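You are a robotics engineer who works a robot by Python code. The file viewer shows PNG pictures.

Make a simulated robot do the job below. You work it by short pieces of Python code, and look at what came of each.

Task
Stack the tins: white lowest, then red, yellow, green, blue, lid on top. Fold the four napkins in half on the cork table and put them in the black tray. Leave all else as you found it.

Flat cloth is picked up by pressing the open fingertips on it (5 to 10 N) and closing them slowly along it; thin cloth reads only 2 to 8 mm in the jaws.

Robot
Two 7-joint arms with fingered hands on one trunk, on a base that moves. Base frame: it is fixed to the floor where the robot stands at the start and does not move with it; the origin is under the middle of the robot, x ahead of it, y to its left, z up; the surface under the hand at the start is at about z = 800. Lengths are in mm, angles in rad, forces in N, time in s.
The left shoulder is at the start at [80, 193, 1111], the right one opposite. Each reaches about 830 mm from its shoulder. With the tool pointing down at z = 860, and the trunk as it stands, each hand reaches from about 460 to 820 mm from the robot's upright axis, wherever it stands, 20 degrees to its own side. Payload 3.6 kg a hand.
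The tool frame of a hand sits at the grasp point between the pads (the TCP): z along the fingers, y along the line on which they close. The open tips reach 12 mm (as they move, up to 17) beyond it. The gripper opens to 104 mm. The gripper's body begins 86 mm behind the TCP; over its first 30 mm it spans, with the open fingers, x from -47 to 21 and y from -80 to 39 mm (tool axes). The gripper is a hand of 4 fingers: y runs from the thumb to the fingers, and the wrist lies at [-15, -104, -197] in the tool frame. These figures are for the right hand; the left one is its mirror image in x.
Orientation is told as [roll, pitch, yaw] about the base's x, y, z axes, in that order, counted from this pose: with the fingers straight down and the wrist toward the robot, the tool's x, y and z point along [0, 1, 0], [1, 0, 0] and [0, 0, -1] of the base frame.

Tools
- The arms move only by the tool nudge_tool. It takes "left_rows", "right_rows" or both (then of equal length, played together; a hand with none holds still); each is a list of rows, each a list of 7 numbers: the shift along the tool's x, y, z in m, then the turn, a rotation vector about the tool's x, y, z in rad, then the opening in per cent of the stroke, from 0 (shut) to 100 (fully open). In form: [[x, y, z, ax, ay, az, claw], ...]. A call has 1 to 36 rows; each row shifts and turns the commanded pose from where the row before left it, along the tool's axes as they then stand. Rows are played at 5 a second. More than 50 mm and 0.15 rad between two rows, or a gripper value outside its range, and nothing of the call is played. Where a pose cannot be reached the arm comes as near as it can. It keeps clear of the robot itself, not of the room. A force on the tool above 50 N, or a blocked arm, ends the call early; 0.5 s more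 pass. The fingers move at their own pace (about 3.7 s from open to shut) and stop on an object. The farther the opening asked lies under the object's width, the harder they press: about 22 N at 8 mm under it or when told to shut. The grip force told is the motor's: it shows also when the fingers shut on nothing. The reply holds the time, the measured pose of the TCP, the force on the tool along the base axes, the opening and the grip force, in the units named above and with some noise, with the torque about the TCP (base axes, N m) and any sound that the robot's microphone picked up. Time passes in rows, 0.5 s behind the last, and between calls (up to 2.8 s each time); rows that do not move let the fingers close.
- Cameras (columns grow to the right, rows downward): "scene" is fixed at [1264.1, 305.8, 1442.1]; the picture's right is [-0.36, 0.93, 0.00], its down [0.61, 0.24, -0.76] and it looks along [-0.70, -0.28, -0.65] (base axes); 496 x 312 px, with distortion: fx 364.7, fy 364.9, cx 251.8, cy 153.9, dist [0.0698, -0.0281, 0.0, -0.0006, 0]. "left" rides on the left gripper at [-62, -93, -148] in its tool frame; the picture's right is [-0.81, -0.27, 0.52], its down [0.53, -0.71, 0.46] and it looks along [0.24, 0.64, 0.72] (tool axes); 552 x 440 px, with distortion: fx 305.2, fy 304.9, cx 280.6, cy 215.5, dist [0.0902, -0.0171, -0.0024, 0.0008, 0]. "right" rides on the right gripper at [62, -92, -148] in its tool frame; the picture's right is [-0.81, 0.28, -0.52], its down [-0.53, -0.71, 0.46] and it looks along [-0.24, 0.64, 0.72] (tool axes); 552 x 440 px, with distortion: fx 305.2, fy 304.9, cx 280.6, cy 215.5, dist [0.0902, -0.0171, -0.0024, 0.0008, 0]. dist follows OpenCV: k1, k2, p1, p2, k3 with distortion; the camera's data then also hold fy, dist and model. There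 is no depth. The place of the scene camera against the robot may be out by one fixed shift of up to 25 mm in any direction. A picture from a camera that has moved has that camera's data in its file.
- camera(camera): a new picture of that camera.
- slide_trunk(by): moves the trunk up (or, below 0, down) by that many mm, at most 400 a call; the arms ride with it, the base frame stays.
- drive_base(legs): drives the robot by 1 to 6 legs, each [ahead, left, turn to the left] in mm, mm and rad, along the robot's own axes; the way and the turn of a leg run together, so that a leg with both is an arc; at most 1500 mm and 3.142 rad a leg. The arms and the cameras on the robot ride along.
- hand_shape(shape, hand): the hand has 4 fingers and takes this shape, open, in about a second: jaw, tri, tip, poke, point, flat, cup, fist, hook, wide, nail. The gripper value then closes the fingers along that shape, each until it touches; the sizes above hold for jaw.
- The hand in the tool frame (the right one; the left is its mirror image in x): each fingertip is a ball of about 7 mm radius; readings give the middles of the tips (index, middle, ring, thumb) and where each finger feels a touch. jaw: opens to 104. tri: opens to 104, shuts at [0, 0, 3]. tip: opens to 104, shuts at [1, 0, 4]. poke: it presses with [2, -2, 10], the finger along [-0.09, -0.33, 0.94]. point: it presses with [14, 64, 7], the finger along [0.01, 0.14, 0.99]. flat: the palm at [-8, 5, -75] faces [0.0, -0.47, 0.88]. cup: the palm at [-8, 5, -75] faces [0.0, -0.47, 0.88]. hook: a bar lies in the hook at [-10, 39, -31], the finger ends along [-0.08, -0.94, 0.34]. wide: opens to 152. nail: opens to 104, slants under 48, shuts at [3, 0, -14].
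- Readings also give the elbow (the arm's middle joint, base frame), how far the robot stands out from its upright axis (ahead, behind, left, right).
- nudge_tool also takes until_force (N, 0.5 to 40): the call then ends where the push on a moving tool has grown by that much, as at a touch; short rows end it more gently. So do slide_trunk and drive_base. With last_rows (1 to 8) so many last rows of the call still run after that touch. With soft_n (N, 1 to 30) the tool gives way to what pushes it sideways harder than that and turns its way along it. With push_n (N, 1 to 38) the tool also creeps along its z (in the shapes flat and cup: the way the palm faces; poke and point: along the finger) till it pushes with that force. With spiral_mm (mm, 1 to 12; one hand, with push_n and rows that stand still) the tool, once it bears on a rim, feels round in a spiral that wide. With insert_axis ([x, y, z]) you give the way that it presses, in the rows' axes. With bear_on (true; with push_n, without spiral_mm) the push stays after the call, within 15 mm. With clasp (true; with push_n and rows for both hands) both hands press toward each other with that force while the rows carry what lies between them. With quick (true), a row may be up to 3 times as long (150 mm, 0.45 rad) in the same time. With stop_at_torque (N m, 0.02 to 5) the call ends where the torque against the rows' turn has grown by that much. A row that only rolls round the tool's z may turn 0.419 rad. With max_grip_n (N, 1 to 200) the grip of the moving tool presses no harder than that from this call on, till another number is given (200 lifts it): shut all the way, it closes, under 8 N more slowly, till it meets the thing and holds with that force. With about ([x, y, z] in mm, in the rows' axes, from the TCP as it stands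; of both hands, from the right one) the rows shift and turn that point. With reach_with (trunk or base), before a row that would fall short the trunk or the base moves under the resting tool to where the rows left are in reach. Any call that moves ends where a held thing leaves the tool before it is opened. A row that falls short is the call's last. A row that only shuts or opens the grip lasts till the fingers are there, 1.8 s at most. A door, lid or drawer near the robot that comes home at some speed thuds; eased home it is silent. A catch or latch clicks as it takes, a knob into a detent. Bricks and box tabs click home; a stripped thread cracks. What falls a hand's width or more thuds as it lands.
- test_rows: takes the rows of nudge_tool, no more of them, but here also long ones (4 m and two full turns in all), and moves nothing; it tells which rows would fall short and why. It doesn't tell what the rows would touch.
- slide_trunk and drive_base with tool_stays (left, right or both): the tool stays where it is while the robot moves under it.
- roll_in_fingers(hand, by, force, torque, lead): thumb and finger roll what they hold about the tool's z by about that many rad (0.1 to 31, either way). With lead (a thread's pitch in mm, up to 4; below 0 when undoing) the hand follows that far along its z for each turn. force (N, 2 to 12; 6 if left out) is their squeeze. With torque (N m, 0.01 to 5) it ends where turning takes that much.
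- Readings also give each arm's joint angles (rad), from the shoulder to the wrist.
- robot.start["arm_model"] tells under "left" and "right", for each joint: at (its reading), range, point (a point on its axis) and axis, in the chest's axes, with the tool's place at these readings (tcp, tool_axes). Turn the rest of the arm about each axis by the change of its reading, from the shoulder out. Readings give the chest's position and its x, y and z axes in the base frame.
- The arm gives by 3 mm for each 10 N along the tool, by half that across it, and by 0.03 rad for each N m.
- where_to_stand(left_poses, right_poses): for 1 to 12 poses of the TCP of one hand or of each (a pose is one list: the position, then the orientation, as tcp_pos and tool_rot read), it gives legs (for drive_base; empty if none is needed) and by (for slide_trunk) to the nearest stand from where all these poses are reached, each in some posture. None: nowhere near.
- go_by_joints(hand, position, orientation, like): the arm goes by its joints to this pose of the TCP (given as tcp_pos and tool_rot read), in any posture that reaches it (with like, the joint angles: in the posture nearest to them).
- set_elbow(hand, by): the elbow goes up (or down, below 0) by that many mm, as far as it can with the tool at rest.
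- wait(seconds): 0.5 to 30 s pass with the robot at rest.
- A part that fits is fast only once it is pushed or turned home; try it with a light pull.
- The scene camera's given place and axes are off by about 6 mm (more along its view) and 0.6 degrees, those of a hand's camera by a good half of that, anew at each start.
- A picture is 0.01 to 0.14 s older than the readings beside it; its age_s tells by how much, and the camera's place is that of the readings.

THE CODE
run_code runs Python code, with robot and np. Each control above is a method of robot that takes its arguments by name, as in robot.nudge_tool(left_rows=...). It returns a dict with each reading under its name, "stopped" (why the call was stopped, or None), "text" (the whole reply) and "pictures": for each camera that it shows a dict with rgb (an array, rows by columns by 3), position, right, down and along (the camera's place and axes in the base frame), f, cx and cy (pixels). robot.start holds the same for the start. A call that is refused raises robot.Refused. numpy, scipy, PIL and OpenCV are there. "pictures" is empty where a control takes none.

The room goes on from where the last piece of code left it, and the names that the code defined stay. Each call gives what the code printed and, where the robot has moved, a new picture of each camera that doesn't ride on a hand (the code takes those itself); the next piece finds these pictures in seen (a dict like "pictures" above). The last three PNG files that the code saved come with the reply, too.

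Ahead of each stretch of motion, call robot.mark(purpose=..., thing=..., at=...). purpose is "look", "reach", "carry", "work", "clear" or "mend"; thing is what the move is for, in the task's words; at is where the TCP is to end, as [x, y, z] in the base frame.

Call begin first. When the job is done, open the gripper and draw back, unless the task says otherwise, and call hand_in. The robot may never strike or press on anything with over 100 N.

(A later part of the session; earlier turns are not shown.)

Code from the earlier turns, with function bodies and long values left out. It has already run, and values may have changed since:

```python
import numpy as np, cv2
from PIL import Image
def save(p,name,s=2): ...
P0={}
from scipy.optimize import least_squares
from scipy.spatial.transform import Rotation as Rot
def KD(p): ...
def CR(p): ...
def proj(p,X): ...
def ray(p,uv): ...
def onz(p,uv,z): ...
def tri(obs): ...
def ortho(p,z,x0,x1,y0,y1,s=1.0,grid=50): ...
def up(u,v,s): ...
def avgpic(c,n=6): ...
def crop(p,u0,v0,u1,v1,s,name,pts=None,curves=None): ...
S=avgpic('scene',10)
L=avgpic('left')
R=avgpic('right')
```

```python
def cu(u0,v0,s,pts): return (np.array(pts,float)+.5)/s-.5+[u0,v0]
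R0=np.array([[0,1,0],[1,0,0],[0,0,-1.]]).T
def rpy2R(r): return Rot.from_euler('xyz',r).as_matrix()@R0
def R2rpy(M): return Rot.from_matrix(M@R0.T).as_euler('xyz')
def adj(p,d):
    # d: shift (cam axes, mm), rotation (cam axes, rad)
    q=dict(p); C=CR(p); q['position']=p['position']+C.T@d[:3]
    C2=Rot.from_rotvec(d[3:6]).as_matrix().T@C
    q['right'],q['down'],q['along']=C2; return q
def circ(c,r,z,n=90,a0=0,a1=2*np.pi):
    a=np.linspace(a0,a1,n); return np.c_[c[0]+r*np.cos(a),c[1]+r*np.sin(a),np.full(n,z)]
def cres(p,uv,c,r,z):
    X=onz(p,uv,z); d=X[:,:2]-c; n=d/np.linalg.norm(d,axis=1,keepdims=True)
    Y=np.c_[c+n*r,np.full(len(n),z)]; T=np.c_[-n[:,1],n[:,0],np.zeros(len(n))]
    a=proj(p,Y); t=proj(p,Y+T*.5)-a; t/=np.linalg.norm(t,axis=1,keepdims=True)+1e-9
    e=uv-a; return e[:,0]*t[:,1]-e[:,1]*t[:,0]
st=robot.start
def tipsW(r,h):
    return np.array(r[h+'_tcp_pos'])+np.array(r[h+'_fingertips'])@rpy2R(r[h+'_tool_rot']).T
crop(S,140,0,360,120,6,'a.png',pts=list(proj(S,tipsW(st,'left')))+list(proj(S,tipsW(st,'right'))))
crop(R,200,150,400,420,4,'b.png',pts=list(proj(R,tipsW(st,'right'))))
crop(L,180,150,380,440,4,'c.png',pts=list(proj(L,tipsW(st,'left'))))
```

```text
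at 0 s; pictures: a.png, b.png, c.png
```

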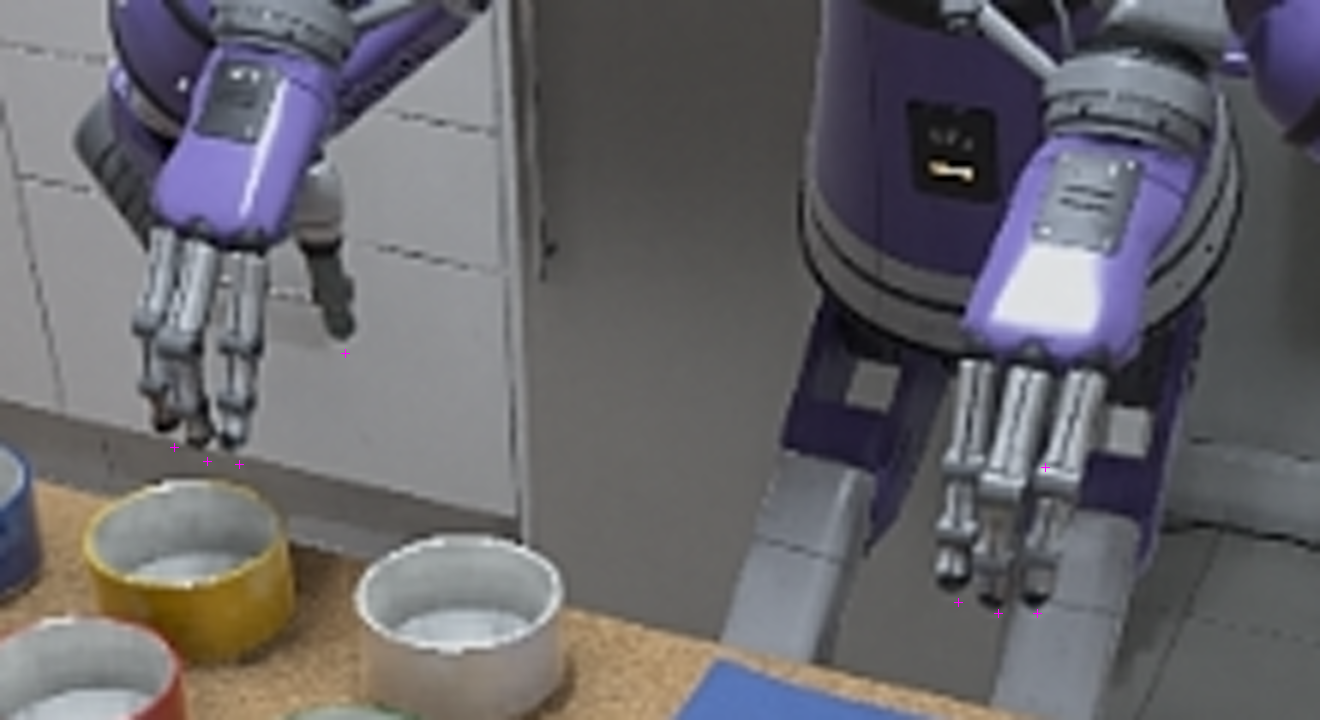

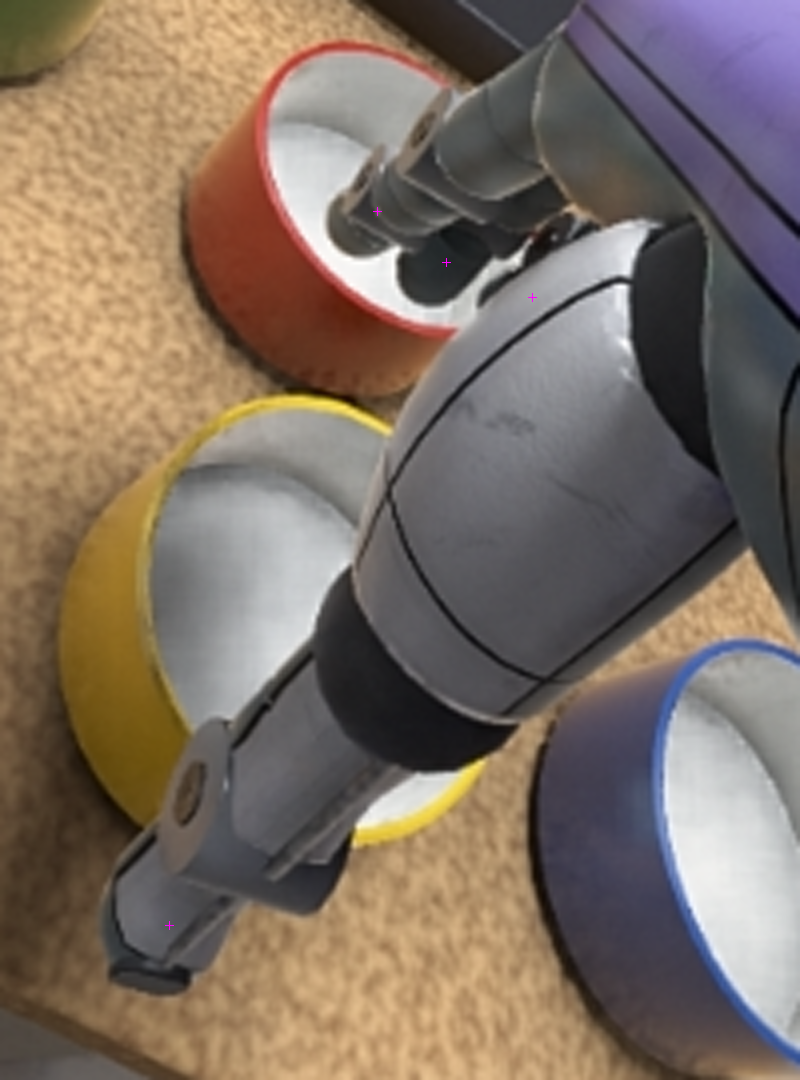

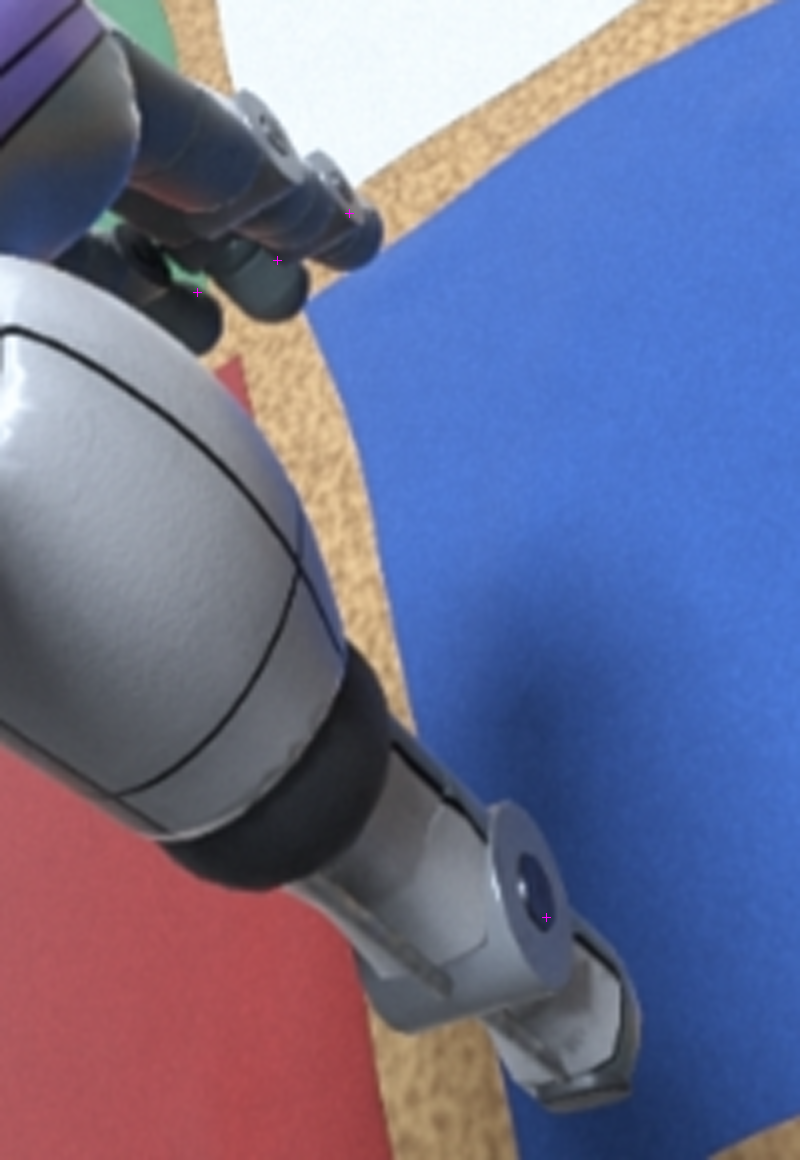

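```python
U3=lambda *a: cu(0,0,3,a); U2=lambda *a: cu(0,0,2,a)
feat={ # name: {cam: uv}
'bFR':{'S':U3((654,492))[0],'L':U2((837,243))[0],'R':cu(20,50,4,[(493,76)])[0]},
'bFL':{'S':U3((938,582))[0],'L':cu(180,150,4,[(304,303)])[0]},
'wNR':{'S':U3((644,517))[0],'L':U2((803,226))[0],'R':cu(20,50,4,[(523,26)])[0]},
'wFR':{'S':U3((443,780))[0],'L':U2((658,67))[0],'R':U2((471,6))[0]},
'wFL':{'S':U3((800,932))[0],'L':U2((449,236))[0]},
'rFR':{'S':U3((977,589))[0],'L':cu(180,150,4,[(239,353)])[0]},
}
tl,tr=tipsW(st,'left'),tipsW(st,'right')
known=[('S',tr[0],cu(140,0,6,[(232,433)])[0],1.),('S',tr[1],cu(140,0,6,[(200,432)])[0],1.),('S',tr[2],cu(140,0,6,[(166,418)])[0],1.),('S',tr[3],cu(140,0,6,[(340,325)])[0],1.),
('S',tl[0],cu(140,0,6,[(953,573)])[0],1.),('S',tl[1],cu(140,0,6,[(993,590)])[0],1.),('S',tl[2],cu(140,0,6,[(1035,588)])[0],1.),
('R',tr[0],cu(200,150,4,[(358,224)])[0],2.),('R',tr[1],cu(200,150,4,[(430,272)])[0],2.),('R',tr[3],cu(200,150,4,[(160,932)])[0],3.),
('L',tl[0],cu(180,150,4,[(351,238)])[0],2.),('L',tl[1],cu(180,150,4,[(274,288)])[0],2.),('L',tl[2],cu(180,150,4,[(189,322)])[0],2.),('L',tl[3],cu(180,150,4,[(575,1040)])[0],3.)]
A8=lambda *a: cu(70,50,8,a); C4=lambda *a: cu(20,50,4,a)
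rims=[('white','R',C4((83,660),(370,441),(688,690),(400,908),(200,848),(580,862),(200,482),(550,492))),
('green','R',C4((504,175),(610,81),(760,132),(878,290),(770,385),(620,335))),
('green','L',U2((938,152),(1010,198),(1080,195),(985,77),(1060,36))),
('red','R',cu(200,150,4,[(252,135),(340,40),(310,267),(420,336),(440,76)])),
('yellow','R',cu(200,150,4,[(290,394),(137,590),(175,455),(380,840),(470,785)])),
('blue','R',U2((727,700),(772,620),(873,765),(830,841),(752,783))),
('white','S',A8((1033,398),(1180,313),(1312,385),(1160,470))),
('green','S',A8((858,640),(1030,538),(1168,620),(1000,730))),
('red','S',A8((503,515),(660,420),(806,490),(630,590))),
('yellow','S',A8((670,325),(820,238),(944,300),(790,386))),
('blue','S',A8((331,262),(480,178),(605,235),(450,316)))]
bots=[('white','R',C4((380,977),(200,935),(500,945),(110,820))),('green','R',C4((700,477),(560,425),(485,330),(800,445))),
('green','S',A8((1030,836),(1130,790),(920,805))),('red','S',A8((660,690),(780,650))),('white','S',A8((1180,568),(1280,530))),('blue','S',A8((480,408),(580,375)))]
names=['white','red','yellow','green','blue']
c0=[(450,-122),(580,-258),(455,-272),(600,-113),(460,-420)]
fn=list(feat)
def unpack(x):
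    cams={'S':adj(S,x[0:6]),'L':adj(L,x[6:12]),'R':adj(R,x[12:18])}
    return cams,x[18],x[19],x[20],x[21],dict(zip(names,x[22:32].reshape(5,2))),dict(zip(fn,x[32:].reshape(-1,2)))
def res(x):
    cams,zt,rad,h,hb,cs,fs=unpack(x); o=[]
    o+=list(x[0:3]/14)+list(x[3:6]/0.01)
    for k in (6,12): o+=list(x[k:k+3]/[3.5,3.5,6])+list(x[k+3:k+6]/0.006)
    o+=[(zt-800)/5,(hb-4)/2]
    for n,ob in feat.items():
        for c,uv in ob.items(): o+=list((proj(cams[c],np.r_[fs[n],zt+1.5])-uv)/0.6)
    for c,X,uv,s in known: o+=list((proj(cams[c],X)-uv)/s)
    for n,c,uv in rims: o+=list(cres(cams[c],uv,cs[n],rad,zt+h)/0.6)
    for n,c,uv in bots: o+=list(cres(cams[c],uv,cs[n],rad,zt+hb)/0.8)
    return np.array(o)
x0=np.r_[np.zeros(18),800,48,55,4,np.ravel(c0),np.ravel([onz(L,feat[n]['L'],800)[:2] for n in fn])]
sol=least_squares(res,x0,x_scale='jac'); x=sol.x
np.set_printoptions(precision=3,suppress=True,linewidth=160)
print(sol.cost,len(sol.fun)); print(x[:18].reshape(3,6)); cams,zt,rad,h,hb,cs,fs=unpack(x); print(zt,rad,h,hb,cs,fs)
print(np.sqrt(np.diag(np.linalg.inv(sol.jac.T@sol.jac)))[18:32]); print(np.round(sol.fun,1))
dS,dL,dR=x[0:6].copy(),x[6:12].copy(),x[12:18].copy()
Image.fromarray(ortho(cams['S'],zt,250,1050,-650,650,1.1)).save('a.png')
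crop(R,0,280,320,440,4,'b.png')
for xx in (850,900,950,1000,1050,1100,1200):
    print(xx,robot.where_to_stand(left_poses=[[xx,200,810,0,0,0]],right_poses=[[xx,10,810,0,0,0]])['text'])
```

```text
30.612502476216715 149
[[ 3.025  5.028  8.826 -0.006 -0.001 -0.005]
 [-1.086 -4.27  10.528  0.004  0.002  0.007]
 [ 2.799 -3.097 -8.637  0.003 -0.001  0.005]]
800.3943075904822 50.13689391557214 50.213132643029454 7.353966307692676 {'white': array([ 451.331, -122.144]), 'red': array([ 582.181, -254.939]), 'yellow': array([ 454.858, -273.317]), 'green': array([ 602.935, -106.845]), 'blue': array([ 462.201, -417.857])} {'bFR': array([659.845, -21.683]), 'bFL': array([668.156, 226.37 ]), 'wNR': array([688.252, -15.747]), 'wFR': array([957.762, -28.304]), 'wFL': array([966.454, 220.622]), 'rFR': array([665.075, 256.788])}
[1.253 0.231 0.728 0.861 0.84  0.802 1.203 1.113 1.013 0.984 1.108 0.904 1.261 1.589]
[ 0.2  0.4  0.6 -0.6 -0.1 -0.5 -0.3 -1.2  1.8  0.7  0.4  1.1  0.8 -0.9 -1.4  0.5 -0.2  0.8  0.1  1.7 -0.6  0.8  0.6 -0.2 -0.6 -0.5 -0.7 -0.5 -0.6  0.   0.3
  0.   0.2 -0.1  0.1 -0.2  0.5  0.5  0.7  0.2  0.4 -0.3 -0.4 -0.2 -0.6  0.1 -0.3  0.1 -0.1  0.2  0.1 -0.   0.1 -0.4  0.2 -0.5  0.2 -0.5  0.8  0.   0.8 -0.8
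  0.4 -0.5  0.5  1.2 -0.1  1.2 -0.  -1.2 -0.2  0.3  0.   0.2  0.2  0.2 -0.3 -2.  -0.5 -1.  -0.1 -0.4 -0.2  0.2 -0.4  0.9 -0.2 -0.9  0.   0.1 -0.2 -0.4 -0.5
  1.3  0.1  0.3  1.  -0.3 -0.4 -0.4 -0.6 -0.5  0.1  0.4 -0.  -0.   0.1  0.5  1.1 -0.2  1.1 -0.8 -0.3 -0.6 -0.4 -0.8  0.1 -0.9 -0.3 -0.2 -0.8 -0.2  0.2 -0.6
  0.3 -0.9 -0.8 -0.7  0.  -0.5 -0.6 -0.9 -0.7 -0.8  0.4  2.4  0.  -0.1  0.7  0.1 -0.8  0.9  0.9 -0.3  0.3 -0.5  0.7  0.1  0.8]
850 legs: [[225.0, 75.0, 0.0]]
by: 0.0
900 legs: [[300.0, 0.0, 0.0]]
by: 0.0
950 legs: [[300.0, 75.0, 0.0]]
by: -100.0
1000 legs: [[375.0, 75.0, 0.0]]
by: 0.0
1050 legs: [[375.0, 75.0, 0.0]]
by: 0.0
1100 legs: [[375.0, 75.0, 0.0]]
by: 0.0
1200 legs: None
by: None
at 0 s; pictures: scene, a.png, b.png
```

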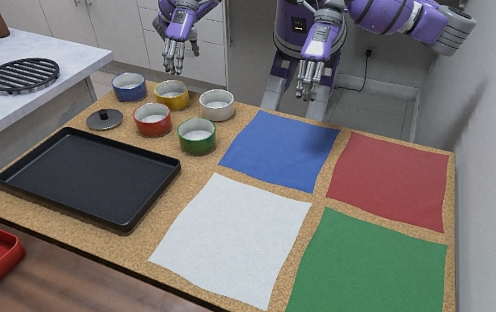

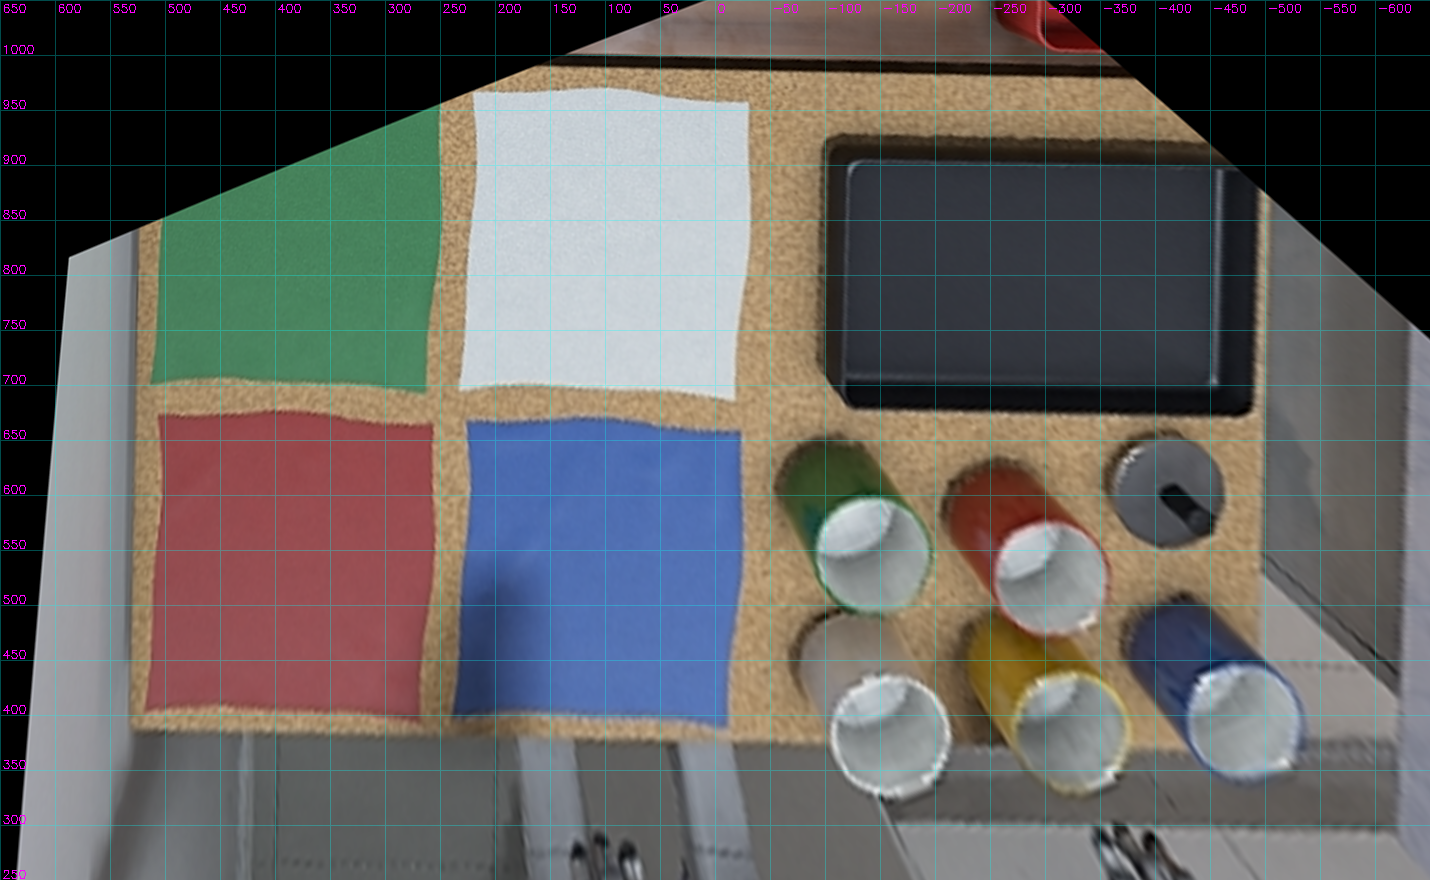

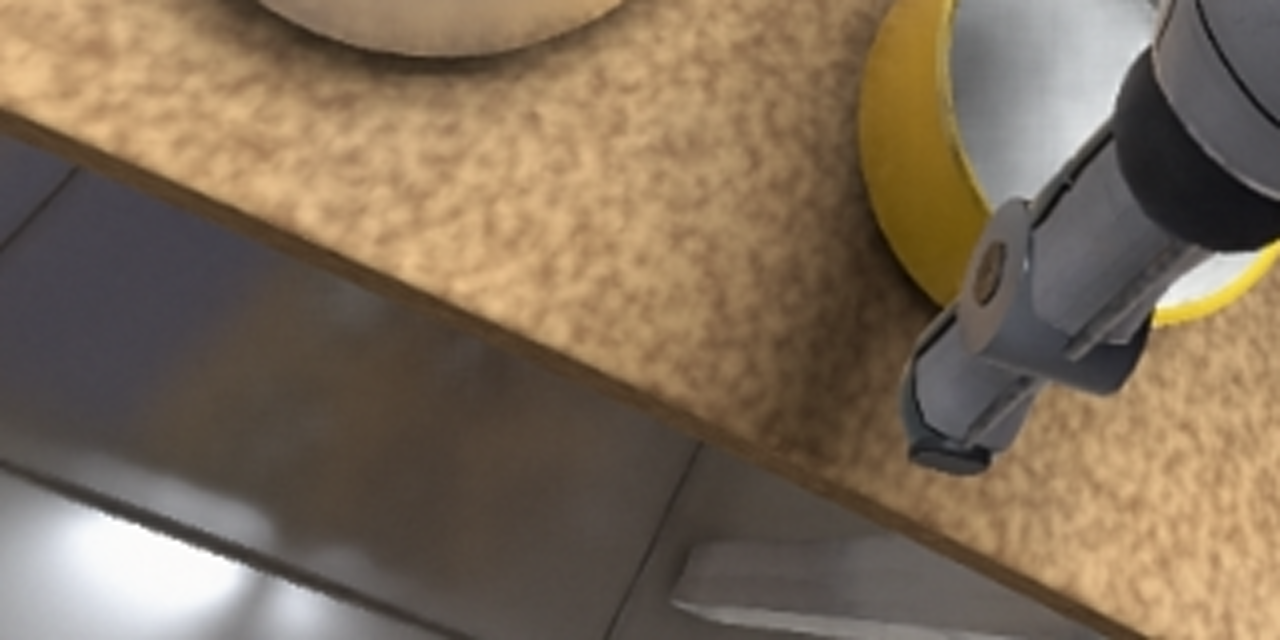

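```python
Sc,Lc,Rc=cams['S'],cams['L'],cams['R']
def ony(p,uv,y):
    d=ray(p,uv); t=(y-p['position'][1])/d[...,1]; return p['position']+d*t[...,None]
B6=lambda *a: cu(140,0,6,a)
for y in (-20,0,20): print('logo,y',y,ony(Sc,B6((950,170)),y),'waist front bottom',ony(Sc,B6((920,335)),y))
for y in (-60,-75,-90): print('strut R',ony(Sc,B6((820,470),(800,545),(770,660)),y))
for y in (60,75,90): print('strut L',ony(Sc,B6((1090,520),(1075,608),(1055,700)),y))
print('grey thing',[onz(Rc,cu(0,280,4,[(675,600),(700,545)]),z) for z in (0,100,200,300)])
print('wall/floor',onz(Sc,U3((1232,425),(1257,285),(1000,240)),0))
print('counter corner',[onz(Sc,U3((338,155),(0,365),(20,88)),z) for z in (880,900,950)])
print('counter tri',tri([(Sc,U3((338,155))[0]),(Rc,U2((920,181))[0])]), onz(Rc,U2((920,181)),900))
crop(Sc,230,0,496,160,5,'a.png')
crop(Sc,0,110,200,245,7,'b.png')
crop(Rc,200,0,440,200,5,'c.png')
```

```text
logo,y -20 [[-35.385 -20.    887.962]] waist front bottom [[  2.661 -20.    797.492]]
logo,y 0 [[ 43.741   0.    921.229]] waist front bottom [[ 79.462   0.    836.285]]
logo,y 20 [[122.866  20.    954.496]] waist front bottom [[156.264  20.    875.079]]
strut R [[ 70.457 -60.    729.627]
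 [104.653 -60.    694.204]
 [155.857 -60.    638.929]]
strut R [[ 21.895 -75.    700.929]
 [ 57.488 -75.    664.06 ]
 [110.782 -75.    606.527]]
strut R [[-26.667 -90.    672.23 ]
 [ 10.323 -90.    633.915]
 [ 65.707 -90.    574.126]]
strut L [[-264.467   60.     534.229]
 [-255.986   60.     458.07 ]
 [-225.02    60.     388.18 ]]
strut L [[-172.042   75.     588.695]
 [-164.076   75.     517.155]
 [-134.987   75.     451.502]]
strut L [[-79.618  90.    643.161]
 [-72.165  90.    576.239]
 [-44.954  90.    514.824]]
grey thing [array([[ 386.434, -442.572,    0.   ],
       [ 419.031, -442.99 ,    0.   ]]), array([[ 380.959, -416.75 ,  100.   ],
       [ 410.561, -417.13 ,  100.   ]]), array([[ 375.483, -390.928,  200.   ],
       [ 402.091, -391.269,  200.   ]]), array([[ 370.008, -365.106,  300.   ],
       [ 393.621, -365.409,  300.   ]])]
wall/floor [[ -730.614   572.471     0.   ]
 [-1308.374   590.257     0.   ]
 [-1299.092   -26.209     0.   ]]
counter corner [array([[ 367.276, -538.468,  880.   ],
       [ 791.471, -546.18 ,  880.   ],
       [ 370.35 , -984.322,  880.   ]]), array([[ 399.586, -507.85 ,  900.   ],
       [ 808.425, -515.282,  900.   ],
       [ 402.548, -937.565,  900.   ]]), array([[ 480.359, -431.305,  950.   ],
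       [ 850.811, -438.039,  950.   ],
       [ 483.043, -820.672,  950.   ]])]
counter tri (array([ 616.875, -297.838, 1027.149]), [array([2.2, 3.2]), array([12.2, -3.4])]) [[1125.357 -524.451  900.   ]]
at 0 s; pictures: a.png, b.png, c.png
```

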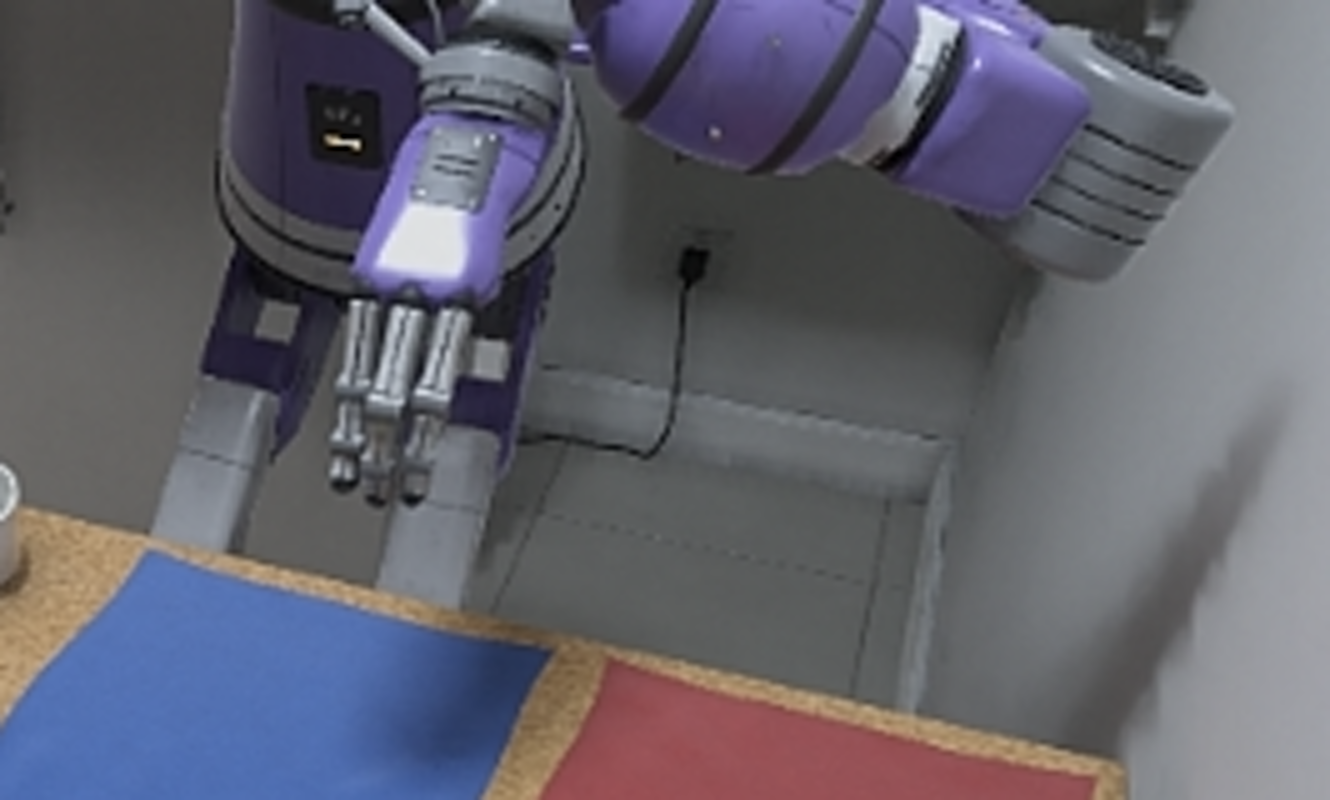

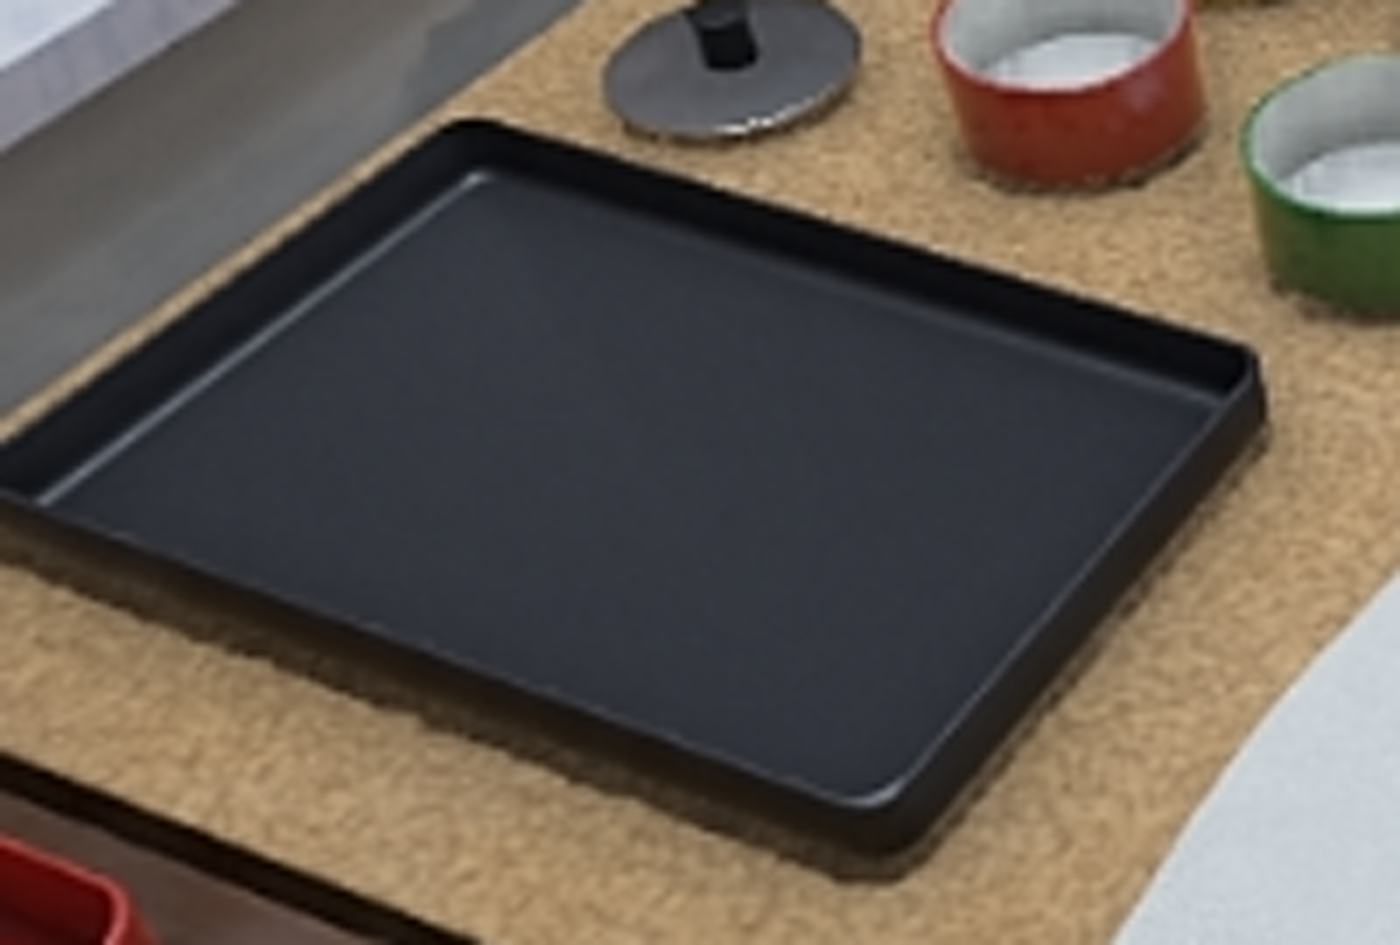

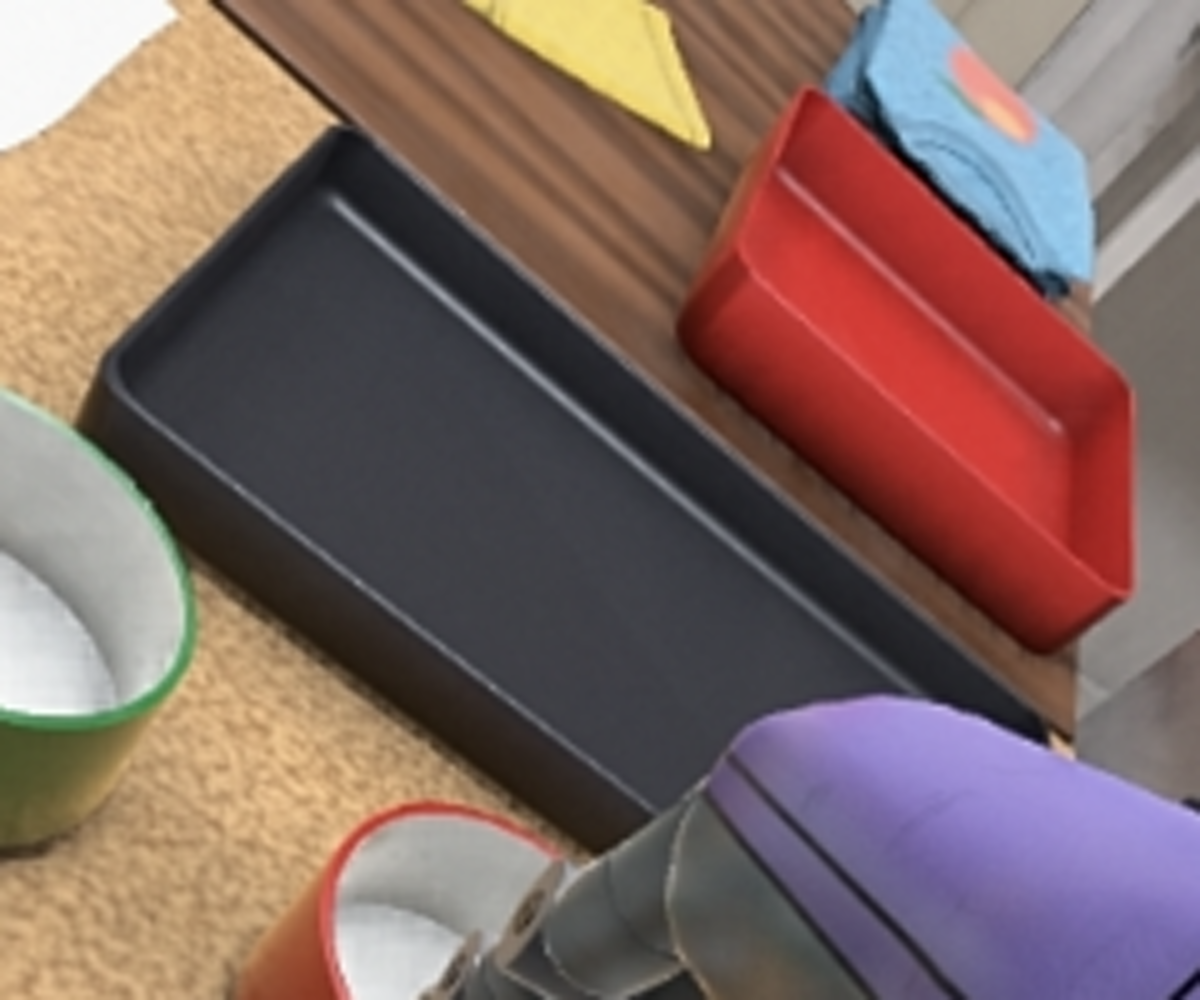

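```python
AM=robot.start['arm_model']
def rotm(ax,a):
    x,y,z=ax; c,s=np.cos(a),np.sin(a); C=1-c
    return np.array([[c+x*x*C,x*y*C-z*s,x*z*C+y*s],[y*x*C+z*s,c+y*y*C,y*z*C-x*s],[z*x*C-y*s,z*y*C+x*s,c+z*z*C]])
MD={h:dict(at=np.array(AM[h]['at']),rg=np.array(AM[h]['range']),pt=np.array(AM[h]['point']),ax=np.array(AM[h]['axis'])/np.linalg.norm(AM[h]['axis'],axis=1,keepdims=True),tcp=np.array(AM[h]['tcp']),R=np.array(AM[h]['tool_axes']).T) for h in AM}
def fk(h,q,ch):
    m=MD[h]; Rm=ch[1].copy(); t=ch[0].copy(); pts=[];axs=[]
    for i in range(7):
        pts.append(Rm@m['pt'][i]+t); axs.append(Rm@m['ax'][i])
        Ri=rotm(m['ax'][i],q[i]-m['at'][i]); t=t+Rm@(m['pt'][i]-Ri@m['pt'][i]); Rm=Rm@Ri
    return Rm@m['tcp']+t,Rm@m['R'],np.array(pts),np.array(axs)
def chest_of(r): return np.array(r['chest position'],float),np.array(r['chest axes'],float).T
def chest_at(bx,by,hd,c=(63.1,1121.4,0.5588)):
    Z=rotm((0,0,1),hd); return np.array([bx,by,0])+Z@np.array([c[0],0,c[1]]),Z@rotm((0,1,0),c[2])
def ik(h,p,Rt,ch,q0,ez=None,it=60):
    m=MD[h]; q=np.array(q0,float)
    for k in range(it):
        t,Rm,pts,axs=fk(h,q,ch)
        e=np.r_[(p-t)/300,Rot.from_matrix(Rt@Rm.T).as_rotvec()]
        J=np.r_[np.cross(axs,t-pts).T/300,axs.T]
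        if ez is not None:
            Je=np.cross(axs,pts[3]-pts)[:,2]/300; Je[3:]=0
            J=np.r_[J,[Je*0.05]]; e=np.r_[e,0.05*np.clip((ez-pts[3][2])/300,-.2,.2)]
        free=np.ones(7,bool)
        for _ in range(3):
            Jf=J*free; dq=Jf.T@np.linalg.solve(Jf@Jf.T+1e-4*np.eye(len(e)),e)
            hit=((q<=m['rg'][:,0]+1e-6)&(dq<0))|((q>=m['rg'][:,1]-1e-6)&(dq>0))
            if not hit.any(): break
            free&=~hit
        n=np.abs(dq).max()
        if n>0.3: dq*=0.3/n
        q=np.clip(q+dq,m['rg'][:,0],m['rg'][:,1])
        if n<1e-4: break
    t,Rm,pts,axs=fk(h,q,ch)
    return q,np.linalg.norm(t-p)+300*np.linalg.norm(Rot.from_matrix(Rt@Rm.T).as_rotvec()),pts
ch0=chest_of(st)
for h in AM: print(fk(h,st[h+'_joint angles'],ch0)[0],fk(h,st[h+'_joint angles'],ch0)[2])
def show(h,p,yaw,ch,ezs=(900,1050,1150,1250,1400)):
    print(h,p,yaw)
    for ez in ezs:
        q,e,pts=ik(h,np.array(p,float),rpy2R([0,0,yaw]),ch,MD['left']['at'],ez,150)
        print('   ez',ez,'err %.1f'%e,'elbow',pts[3].round(),'wrist',pts[5].round(),q.round(2))
up150=(63.1,1271.4,0.5588)
show('right',[740,-370,815],0,chest_at(150,-250,0,up150))
show('right',[860,-370,950],0,chest_at(150,-250,0,up150))
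show('right',[660,10,815],0.3,chest_at(0,50,0,up150))
show('right',[410,20,815],0.3,chest_at(0,50,0,up150))
show('left',[410,210,815],0,chest_at(0,50,0,up150))
show('left',[660,490,815],0.4,chest_at(0,200,0.3,up150))
show('left',[410,490,815],0.4,chest_at(0,200,0.3,up150))
show('right',[660,290,815],0.4,chest_at(0,200,0.3,up150))
print(robot.test_rows(right_rows=[[0,0.5,0.1,0,0,0,100]])['text'])
print(robot.test_rows(right_rows=[[0,0.1,0.1,0,0,0,100]]))
```

```text
[465.428 144.935 966.792] [[  80.056  124.6   1110.796]
 [  80.056  192.6   1110.796]
 [ 135.34   266.641 1096.136]
 [ 287.524  423.855 1070.398]
 [ 330.344  343.254 1102.123]
 [ 360.764  159.95  1163.989]
 [ 393.94   159.948 1120.069]]
[ 421.165 -224.416  932.308] [[  80.056 -124.6   1110.796]
 [  80.056 -192.6   1110.796]
 [ 109.654 -258.785 1051.569]
 [ 205.932 -410.359  923.951]
 [ 259.984 -362.521  988.147]
 [ 316.981 -239.685 1129.681]
 [ 350.022 -239.63  1085.731]]
right [740, -370, 815] 0
   ez 900 err 0.1 elbow [ 352. -425.  973.] wrist [ 636. -385. 1012.] [ 0.87 -0.04 -0.13  1.5  -0.09 -1.17  0.15]
   ez 1050 err 0.0 elbow [ 420. -575. 1050.] wrist [ 636. -385. 1012.] [ 1.24  0.52 -1.05  1.5   0.32 -1.08  0.94]
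   ez 1150 err 0.0 elbow [ 484. -589. 1150.] wrist [ 636. -385. 1012.] [ 1.74  0.58 -1.82  1.5   0.51 -0.89  1.45]
   ez 1250 err 0.0 elbow [ 534. -519. 1248.] wrist [ 636. -385. 1012.] [ 2.17  0.3  -2.57  1.5   0.56 -0.62  2.1 ]
   ez 1400 err 0.2 elbow [ 534. -519. 1248.] wrist [ 636. -385. 1012.] [ 2.17  0.3  -2.57  1.5   0.56 -0.62  2.1 ]
right [860, -370, 950] 0
   ez 900 err 0.3 elbow [ 478. -415. 1071.] wrist [ 755. -385. 1147.] [ 1.38 -0.08 -0.07  1.11 -0.07 -1.3   0.11]
   ez 1050 err 0.1 elbow [ 478. -415. 1071.] wrist [ 756. -385. 1147.] [ 1.38 -0.08 -0.07  1.11 -0.07 -1.3   0.11]
   ez 1150 err 0.0 elbow [ 508. -535. 1150.] wrist [ 756. -385. 1147.] [ 1.71  0.39 -1.16  1.11  0.7  -1.1   0.73]
   ez 1250 err 0.0 elbow [ 530. -534. 1250.] wrist [ 756. -385. 1147.] [ 2.14  0.38 -2.01  1.11  1.18 -0.75  1.04]
   ez 1400 err 0.2 elbow [ 537. -487. 1307.] wrist [ 755. -385. 1147.] [ 2.36  0.19 -2.57  1.11  1.58 -0.45  1.14]
right [660, 10, 815] 0.3
   ez 900 err 0.2 elbow [ 282.  -98. 1026.] wrist [ 564.  -35. 1012.] [ 1.18 -0.13 -0.18  1.    0.06 -0.98 -0.1 ]
   ez 1050 err 0.0 elbow [ 310. -168. 1050.] wrist [ 565.  -35. 1012.] [ 1.32  0.15 -0.8   1.    0.43 -0.9   0.31]
   ez 1150 err 0.0 elbow [ 368. -197. 1150.] wrist [ 565.  -35. 1012.] [ 1.79  0.26 -1.86  1.    0.92 -0.57  0.9 ]
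   ez 1250 err 0.1 elbow [ 390. -147. 1215.] wrist [ 565.  -35. 1012.] [ 2.06  0.06 -2.57  1.    1.13 -0.26  1.37]
   ez 1400 err 0.2 elbow [ 390. -147. 1215.] wrist [ 565.  -35. 1012.] [ 2.06  0.06 -2.57  1.    1.13 -0.26  1.37]
right [410, 20, 815] 0.3
   ez 900 err 0.0 elbow [  62. -151.  948.] wrist [ 315.  -25. 1012.] [ 0.42  0.07 -0.46  2.05 -0.1  -1.26  0.16]
   ez 1050 err 0.0 elbow [ 247. -304. 1050.] wrist [ 315.  -25. 1012.] [ 1.21  0.63 -1.46  2.05  0.12 -1.25  1.22]
   ez 1150 err 0.0 elbow [ 340. -279. 1150.] wrist [ 315.  -25. 1012.] [ 1.78  0.53 -2.11  2.05  0.2  -1.16  1.76]
   ez 1250 err 0.0 elbow [ 389. -190. 1238.] wrist [ 315.  -25. 1012.] [ 2.14  0.2  -2.57  2.05  0.22 -1.05  2.31]
   ez 1400 err 0.2 elbow [ 389. -190. 1238.] wrist [ 315.  -25. 1012.] [ 2.14  0.2  -2.57  2.05  0.23 -1.05  2.31]
left [410, 210, 815] 0
   ez 900 err 0.0 elbow [ 23. 247. 953.] wrist [ 306.  225. 1012.] [ 0.28  0.02 -0.08  2.16 -0.05 -1.24  0.08]
   ez 1050 err 0.0 elbow [ 147.  464. 1050.] wrist [ 306.  225. 1012.] [ 0.79  0.86 -0.97  2.16  0.07 -1.22  1.17]
   ez 1150 err 0.0 elbow [ 258.  475. 1150.] wrist [ 306.  225. 1012.] [ 1.63  0.92 -1.96  2.16  0.11 -1.17  1.76]
   ez 1250 err 0.1 elbow [ 338.  418. 1226.] wrist [ 306.  225. 1012.] [ 2.09  0.65 -2.57  2.16  0.11 -1.12  2.26]
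   ez 1400 err 0.2 elbow [ 338.  418. 1226.] wrist [ 306.  225. 1012.] [ 2.09  0.65 -2.57  2.16  0.11 -1.12  2.26]
left [660, 490, 815] 0.4
   ez 900 err 0.6 elbow [ 280.  434. 1088.] wrist [ 557.  463. 1012.] [ 1.44 -0.15 -0.13  0.51 -0.25 -0.8   0.42]
   ez 1050 err 0.4 elbow [ 280.  435. 1088.] wrist [ 558.  463. 1012.] [ 1.44 -0.15 -0.13  0.51 -0.25 -0.8   0.42]
   ez 1150 err 0.0 elbow [ 304.  479. 1150.] wrist [ 558.  463. 1012.] [ 1.81  0.03 -2.1   0.5   1.25 -0.57  1.04]
   ez 1250 err 0.5 elbow [ 313.  466. 1167.] wrist [ 558.  463. 1013.] [ 1.9  -0.05 -2.57  0.51  1.69 -0.45  1.07]
   ez 1400 err 0.5 elbow [ 313.  466. 1167.] wrist [ 558.  463. 1013.] [ 1.9  -0.05 -2.57  0.51  1.69 -0.45  1.07]
left [410, 490, 815] 0.4
   ez 900 err 0.0 elbow [ 31. 410. 948.] wrist [ 308.  463. 1012.] [ 0.5   0.01 -0.11  1.95 -0.13 -1.26  0.21]
   ez 1050 err 0.0 elbow [  76.  632. 1050.] wrist [ 308.  463. 1012.] [ 1.02  0.77 -1.06  1.95  0.16 -1.25  1.22]
   ez 1150 err 0.0 elbow [ 156.  667. 1150.] wrist [ 308.  463. 1012.] [ 1.68  0.81 -1.89  1.95  0.27 -1.14  1.74]
   ez 1250 err 0.0 elbow [ 246.  624. 1245.] wrist [ 308.  463. 1012.] [ 2.16  0.51 -2.57  1.95  0.31 -0.98  2.31]
   ez 1400 err 0.2 elbow [ 246.  624. 1245.] wrist [ 308.  463. 1012.] [ 2.16  0.51 -2.57  1.95  0.31 -0.98  2.31]
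right [660, 290, 815] 0.4
   ez 900 err 0.2 elbow [ 305.  117. 1011.] wrist [ 570.  235. 1012.] [ 1.11 -0.06 -0.1   1.13 -0.02 -1.03  0.03]
   ez 1050 err 0.0 elbow [ 365.   34. 1050.] wrist [ 570.  236. 1012.] [ 1.3   0.31 -0.86  1.12  0.39 -0.94  0.56]
   ez 1150 err 0.0 elbow [ 426.   25. 1150.] wrist [ 570.  236. 1012.] [ 1.77  0.42 -1.81  1.12  0.76 -0.67  1.13]
   ez 1250 err 0.1 elbow [ 441.   88. 1226.] wrist [ 570.  236. 1012.] [ 2.1   0.19 -2.57  1.12  0.89 -0.36  1.69]
   ez 1400 err 0.2 elbow [ 441.   88. 1226.] wrist [ 570.  236. 1012.] [ 2.1   0.19 -2.57  1.13  0.89 -0.36  1.7 ]
right hand would fall short: row 1 (row 1: the arm is stretched; short by 141.0 mm and 0.0 rad; no clear posture reaches the last pose from here; it does with the base 200.0 mm ahead and 0.0 to the left; with reach_with the robot looks for a place from which the rows are in reach)
right fingertips at the last pose, as now bent (base frame): [[979.0, -218.0, 828.0], [980.0, -235.0, 827.0], [980.0, -252.0, 831.0], [862.0, -224.0, 829.0]]
{'stopped': None, 'text': 'every row is in reach\nright fingertips at the last pose, as now bent (base frame): [[579.0, -218.0, 829.0], [580.0, -235.0, 828.0], [580.0, -252.0, 832.0], [462.0, -225.0, 830.0]]', 'every row is in reach': '', 'right fingertips at the last pose, as now bent (base frame)': [[579.0, -218.0, 829.0], [580.0, -235.0, 828.0], [580.0, -252.0, 832.0], [462.0, -225.0, 830.0]], 'pictures': {}}
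at 0 s; pictures: scene
```

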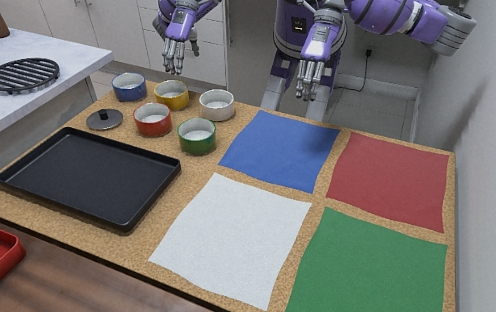

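```python
print('cabinet foot',onz(Sc,U3((680,292),(330,215)),0))
print('lid',[onz(Sc,A8((130,575),(426,530),(300,468),(250,640)),z) for z in (808,)])
lidpts=A8((129,578),(426,532),(320,469),(240,641),(170,505),(380,598),(160,622),(400,490))
for z in (804,808,812):
    s_=least_squares(lambda v:cres(Sc,lidpts,v[:2],v[2],z),[605,-412,50]);print(z,s_.x,s_.cost)
T7=lambda *a: cu(0,110,7,a); T5=lambda *a: cu(200,0,5,a)
print('tray corners',tri([(Sc,T7((1253,352))[0]),(Rc,T5((105,365))[0])]),tri([(Sc,T7((888,850))[0]),(Rc,T5((342,126))[0])]))
print(onz(Sc,T7((468,118),(1253,352),(888,850)),825))

ST={'r':robot.start}
LOG=[]
def upd(r,quiet=False):
    if 'left_tcp_pos' in r: ST['r']=r
    LOG.append({k:v for k,v in r.items() if k!='pictures'})
    if not quiet: brief(r)
    return r
def brief(r):
    print('t',r.get('time_s'),'stopped:',r['stopped'],'| base',r.get('robot x, y, heading'),'chest',r.get('chest position'),'out',r.get('stands out'))
    for h in ('left','right'):
        print(' ',h[0],r[h+'_tcp_pos'],r[h+'_tool_rot'],'F',r[h+'_ft_force'],'w',r[h+'_grip_width'],'g',r[h+'_grasp_force'],'elb',r[h+'_elbow'])
    std=set(robot.start.keys())
    for k in r:
        if k not in std: print('   +',k,':',r[k])
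def pose(h):
    r=ST['r']; return np.array(r[h+'_tcp_pos'],float),rpy2R(r[h+'_tool_rot'])
def rows_from(p0,Ra,ps,Rs,cl):
    rows=[]
    for p,Rb,c in zip(ps,Rs,cl):
        rows.append([float(v) for v in np.r_[Ra.T@(p-p0)/1000,Rot.from_matrix(Ra.T@Rb).as_rotvec(),np.clip(c,0,100)]]); p0,Ra=p,Rb
    return rows
def dense(W,blend):
    # W: array of [x,y,z,roll,pitch,yaw,claw]; corners rounded by quadratic curves
    out=[W[0]]
    def ln(a,b): return max(np.linalg.norm((b-a)[:3]),300*np.linalg.norm((b-a)[3:6]),1e-6)
    cur=W[0]
    for i in range(1,len(W)):
        if i<len(W)-1:
            bl=blend[i-1] if np.ndim(blend) else blend
            a=W[i]+(W[i-1]-W[i])*min(.5 if i>1 else .9,bl/ln(W[i],W[i-1])); b=W[i]+(W[i+1]-W[i])*min(.5 if i<len(W)-2 else .9,bl/ln(W[i],W[i+1]))
            out+=[cur+(a-cur)*t for t in np.linspace(0,1,30)[1:]]
            out+=[(1-t)**2*a+2*t*(1-t)*W[i]+t*t*b for t in np.linspace(0,1,30)[1:]]; cur=b
        else: out+=[cur+(W[i]-cur)*t for t in np.linspace(0,1,30)[1:]]
    D=np.array(out); d=np.diff(D,axis=0)
    s=np.r_[0,np.cumsum(np.maximum(np.linalg.norm(d[:,:3],axis=1),330*np.linalg.norm(d[:,3:6],axis=1))+1e-9)]
    return D,s
def prof(n):
    v=np.minimum(1,np.minimum((np.arange(n)+1)/2.5,(n-np.arange(n))/3.)); return np.cumsum(v)/v.sum()
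def plan(wps,step=40,blend=40,n=None,start=None):
    # wps: {hand:[(pos,rpy or yaw,claw),...]}
    Ds={}
    for h,w in wps.items():
        p,Ra=pose(h) if start is None else start[h]
        W=[np.r_[p,R2rpy(Ra),w[0][2]]]+[np.r_[a,([0,0,b] if np.ndim(b)==0 else b),c] for a,b,c in w]
        Ds[h]=dense(np.array(W,float),blend)
    Lm=max(s[-1] for D,s in Ds.values())
    if n is None:
        n=1
        while np.diff(np.r_[0,prof(n)]).max()*Lm>step: n+=1
    out={};tr={}
    for h,(D,s) in Ds.items():
        X=np.array([np.interp(prof(n)*s[-1],s,D[:,k]) for k in range(7)]).T
        p,Ra=pose(h) if start is None else start[h]
        out[h+'_rows']=rows_from(p,Ra,X[:,:3],[rpy2R(v) for v in X[:,3:6]],X[:,6]); tr[h]=X
    return out,tr
def move(wps,step=40,blend=40,n=None,hold=0,test=True,**kw):
    rows,tr=plan(wps,step,blend,n)
    for k in rows: rows[k]+=[[0,0,0,0,0,0,rows[k][-1][6]]]*hold
    if test:
        t=robot.test_rows(**rows)['text']
        if 'fall short' in t: print(t); raise RuntimeError('short')
    return upd(robot.nudge_tool(**rows,**kw))
def cam(c,n=3):
    return adj(avgpic(c,n),{'scene':dS,'left':dL,'right':dR}[c])
```

```text
cabinet foot [[ -771.177  -688.338     0.   ]
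 [ -760.569 -1688.227     0.   ]]
lid [array([[ 642.153, -441.116,  808.   ],
       [ 580.256, -362.753,  808.   ],
       [ 564.689, -429.498,  808.   ],
       [ 657.344, -378.091,  808.   ]])]
804 [ 606.363 -407.77    51.425] 0.6098788600008653
808 [ 610.522 -403.219   51.098] 0.6098788420273585
812 [ 614.681 -398.667   50.77 ] 0.6098788238221661
tray corners (array([710.129, -97.765, 832.89 ]), [array([0.7, 0.2]), array([1.4, 0.3])]) (array([926.873, -97.005, 822.931]), [array([-1. , -0.3]), array([-1.1, -0.2])])
[[ 696.6   -452.449  825.   ]
 [ 703.043 -105.085  825.   ]
 [ 927.909  -93.298  825.   ]]
at 0 s; pictures: none, as the robot has not moved
```

```python
robot.mark(purpose='reach',thing='white tin and blue tin',at=[465,-85,967])
r=upd(robot.drive_base(legs=[[0,-230,0]]))
print(r['pictures'].keys())
L1=cam('left');R1=cam('right'); st1=ST['r']
r=upd(robot.slide_trunk(by=150,tool_stays='both'))
print(r['text'])
save(L1,'a.png');save(R1,'b.png')
```

```text
t 2.5 stopped: None | base [2.7, -233.4, -0.002] chest [63.0, -233.7, 1121.4] out [540.0, 280.0, 500.0, 490.0]
  l [465.5, -89.4, 966.8] [0.002, 0.0, 0.0] F [-0.1, 0.0, -0.2] w 103.9 g 0.1 elb [288.0, 190.0, 1070.0]
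  r [420.9, -458.8, 932.0] [0.0, 0.002, 0.0] F [0.0, -0.2, -0.3] w 103.6 g 0.0 elb [205.0, -644.0, 924.0]
dict_keys([])
t 5.5 stopped: None | base [2.7, -232.9, -0.002] chest [18.3, -232.5, 1274.3] out [540.0, 260.0, 480.0, 480.0]
  l [465.2, -88.7, 965.7] [0.0, 0.002, -0.002] F [0.0, 0.0, 0.0] w 103.9 g 0.1 elb [234.0, 186.0, 1176.0]
  r [420.3, -457.5, 930.8] [0.0, 0.003, 0.0] F [0.0, 0.0, 0.4] w 103.6 g 0.1 elb [92.0, -633.0, 1040.0]
time_s: 5.5
left_tcp_pos: [465.2, -88.7, 965.7]
left_tool_rot: [0.0, 0.002, -0.002]
left_ft_force: [0.0, 0.0, 0.0]
left_torque: [-0.01, 0.0, 0.0]
left_grip_width: 103.9
left_grasp_force: 0.1
left_shape: jaw
left_fingertips: [[-5.5, 58.1, 2.7], [11.3, 59.3, 3.6], [26.9, 60.0, -0.5], [0.7, -58.3, 1.9]]
left_joint angles: [1.4, 0.899, -1.395, 2.133, 0.614, -1.347, 1.285]
left_elbow: [234.0, 186.0, 1176.0]
right_tcp_pos: [420.3, -457.5, 930.8]
right_tool_rot: [0.0, 0.003, 0.0]
right_ft_force: [0.0, 0.0, 0.4]
right_torque: [-0.01, 0.03, -0.01]
right_grip_width: 103.6
right_grasp_force: 0.1
right_shape: jaw
right_fingertips: [[5.2, 58.2, 2.4], [-11.5, 58.9, 3.9], [-28.1, 59.4, -0.5], [0.1, -58.9, 1.5]]
right_joint angles: [0.412, 0.756, -0.311, 2.234, 0.431, -1.44, 0.646]
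right_elbow: [92.0, -633.0, 1040.0]
trunk travel left (down, up): [-493.0, 43.0]
robot x, y, heading: [2.7, -232.9, -0.002]
stands out: [540.0, 260.0, 480.0, 480.0]
chest position: [18.3, -232.5, 1274.3]
chest axes: [[0.9574, -0.0014, -0.2887], [0.0014, 1.0, 0.0], [0.2887, -0.0004, 0.9574]]
at 5 s; pictures: scene, a.png, b.png
```

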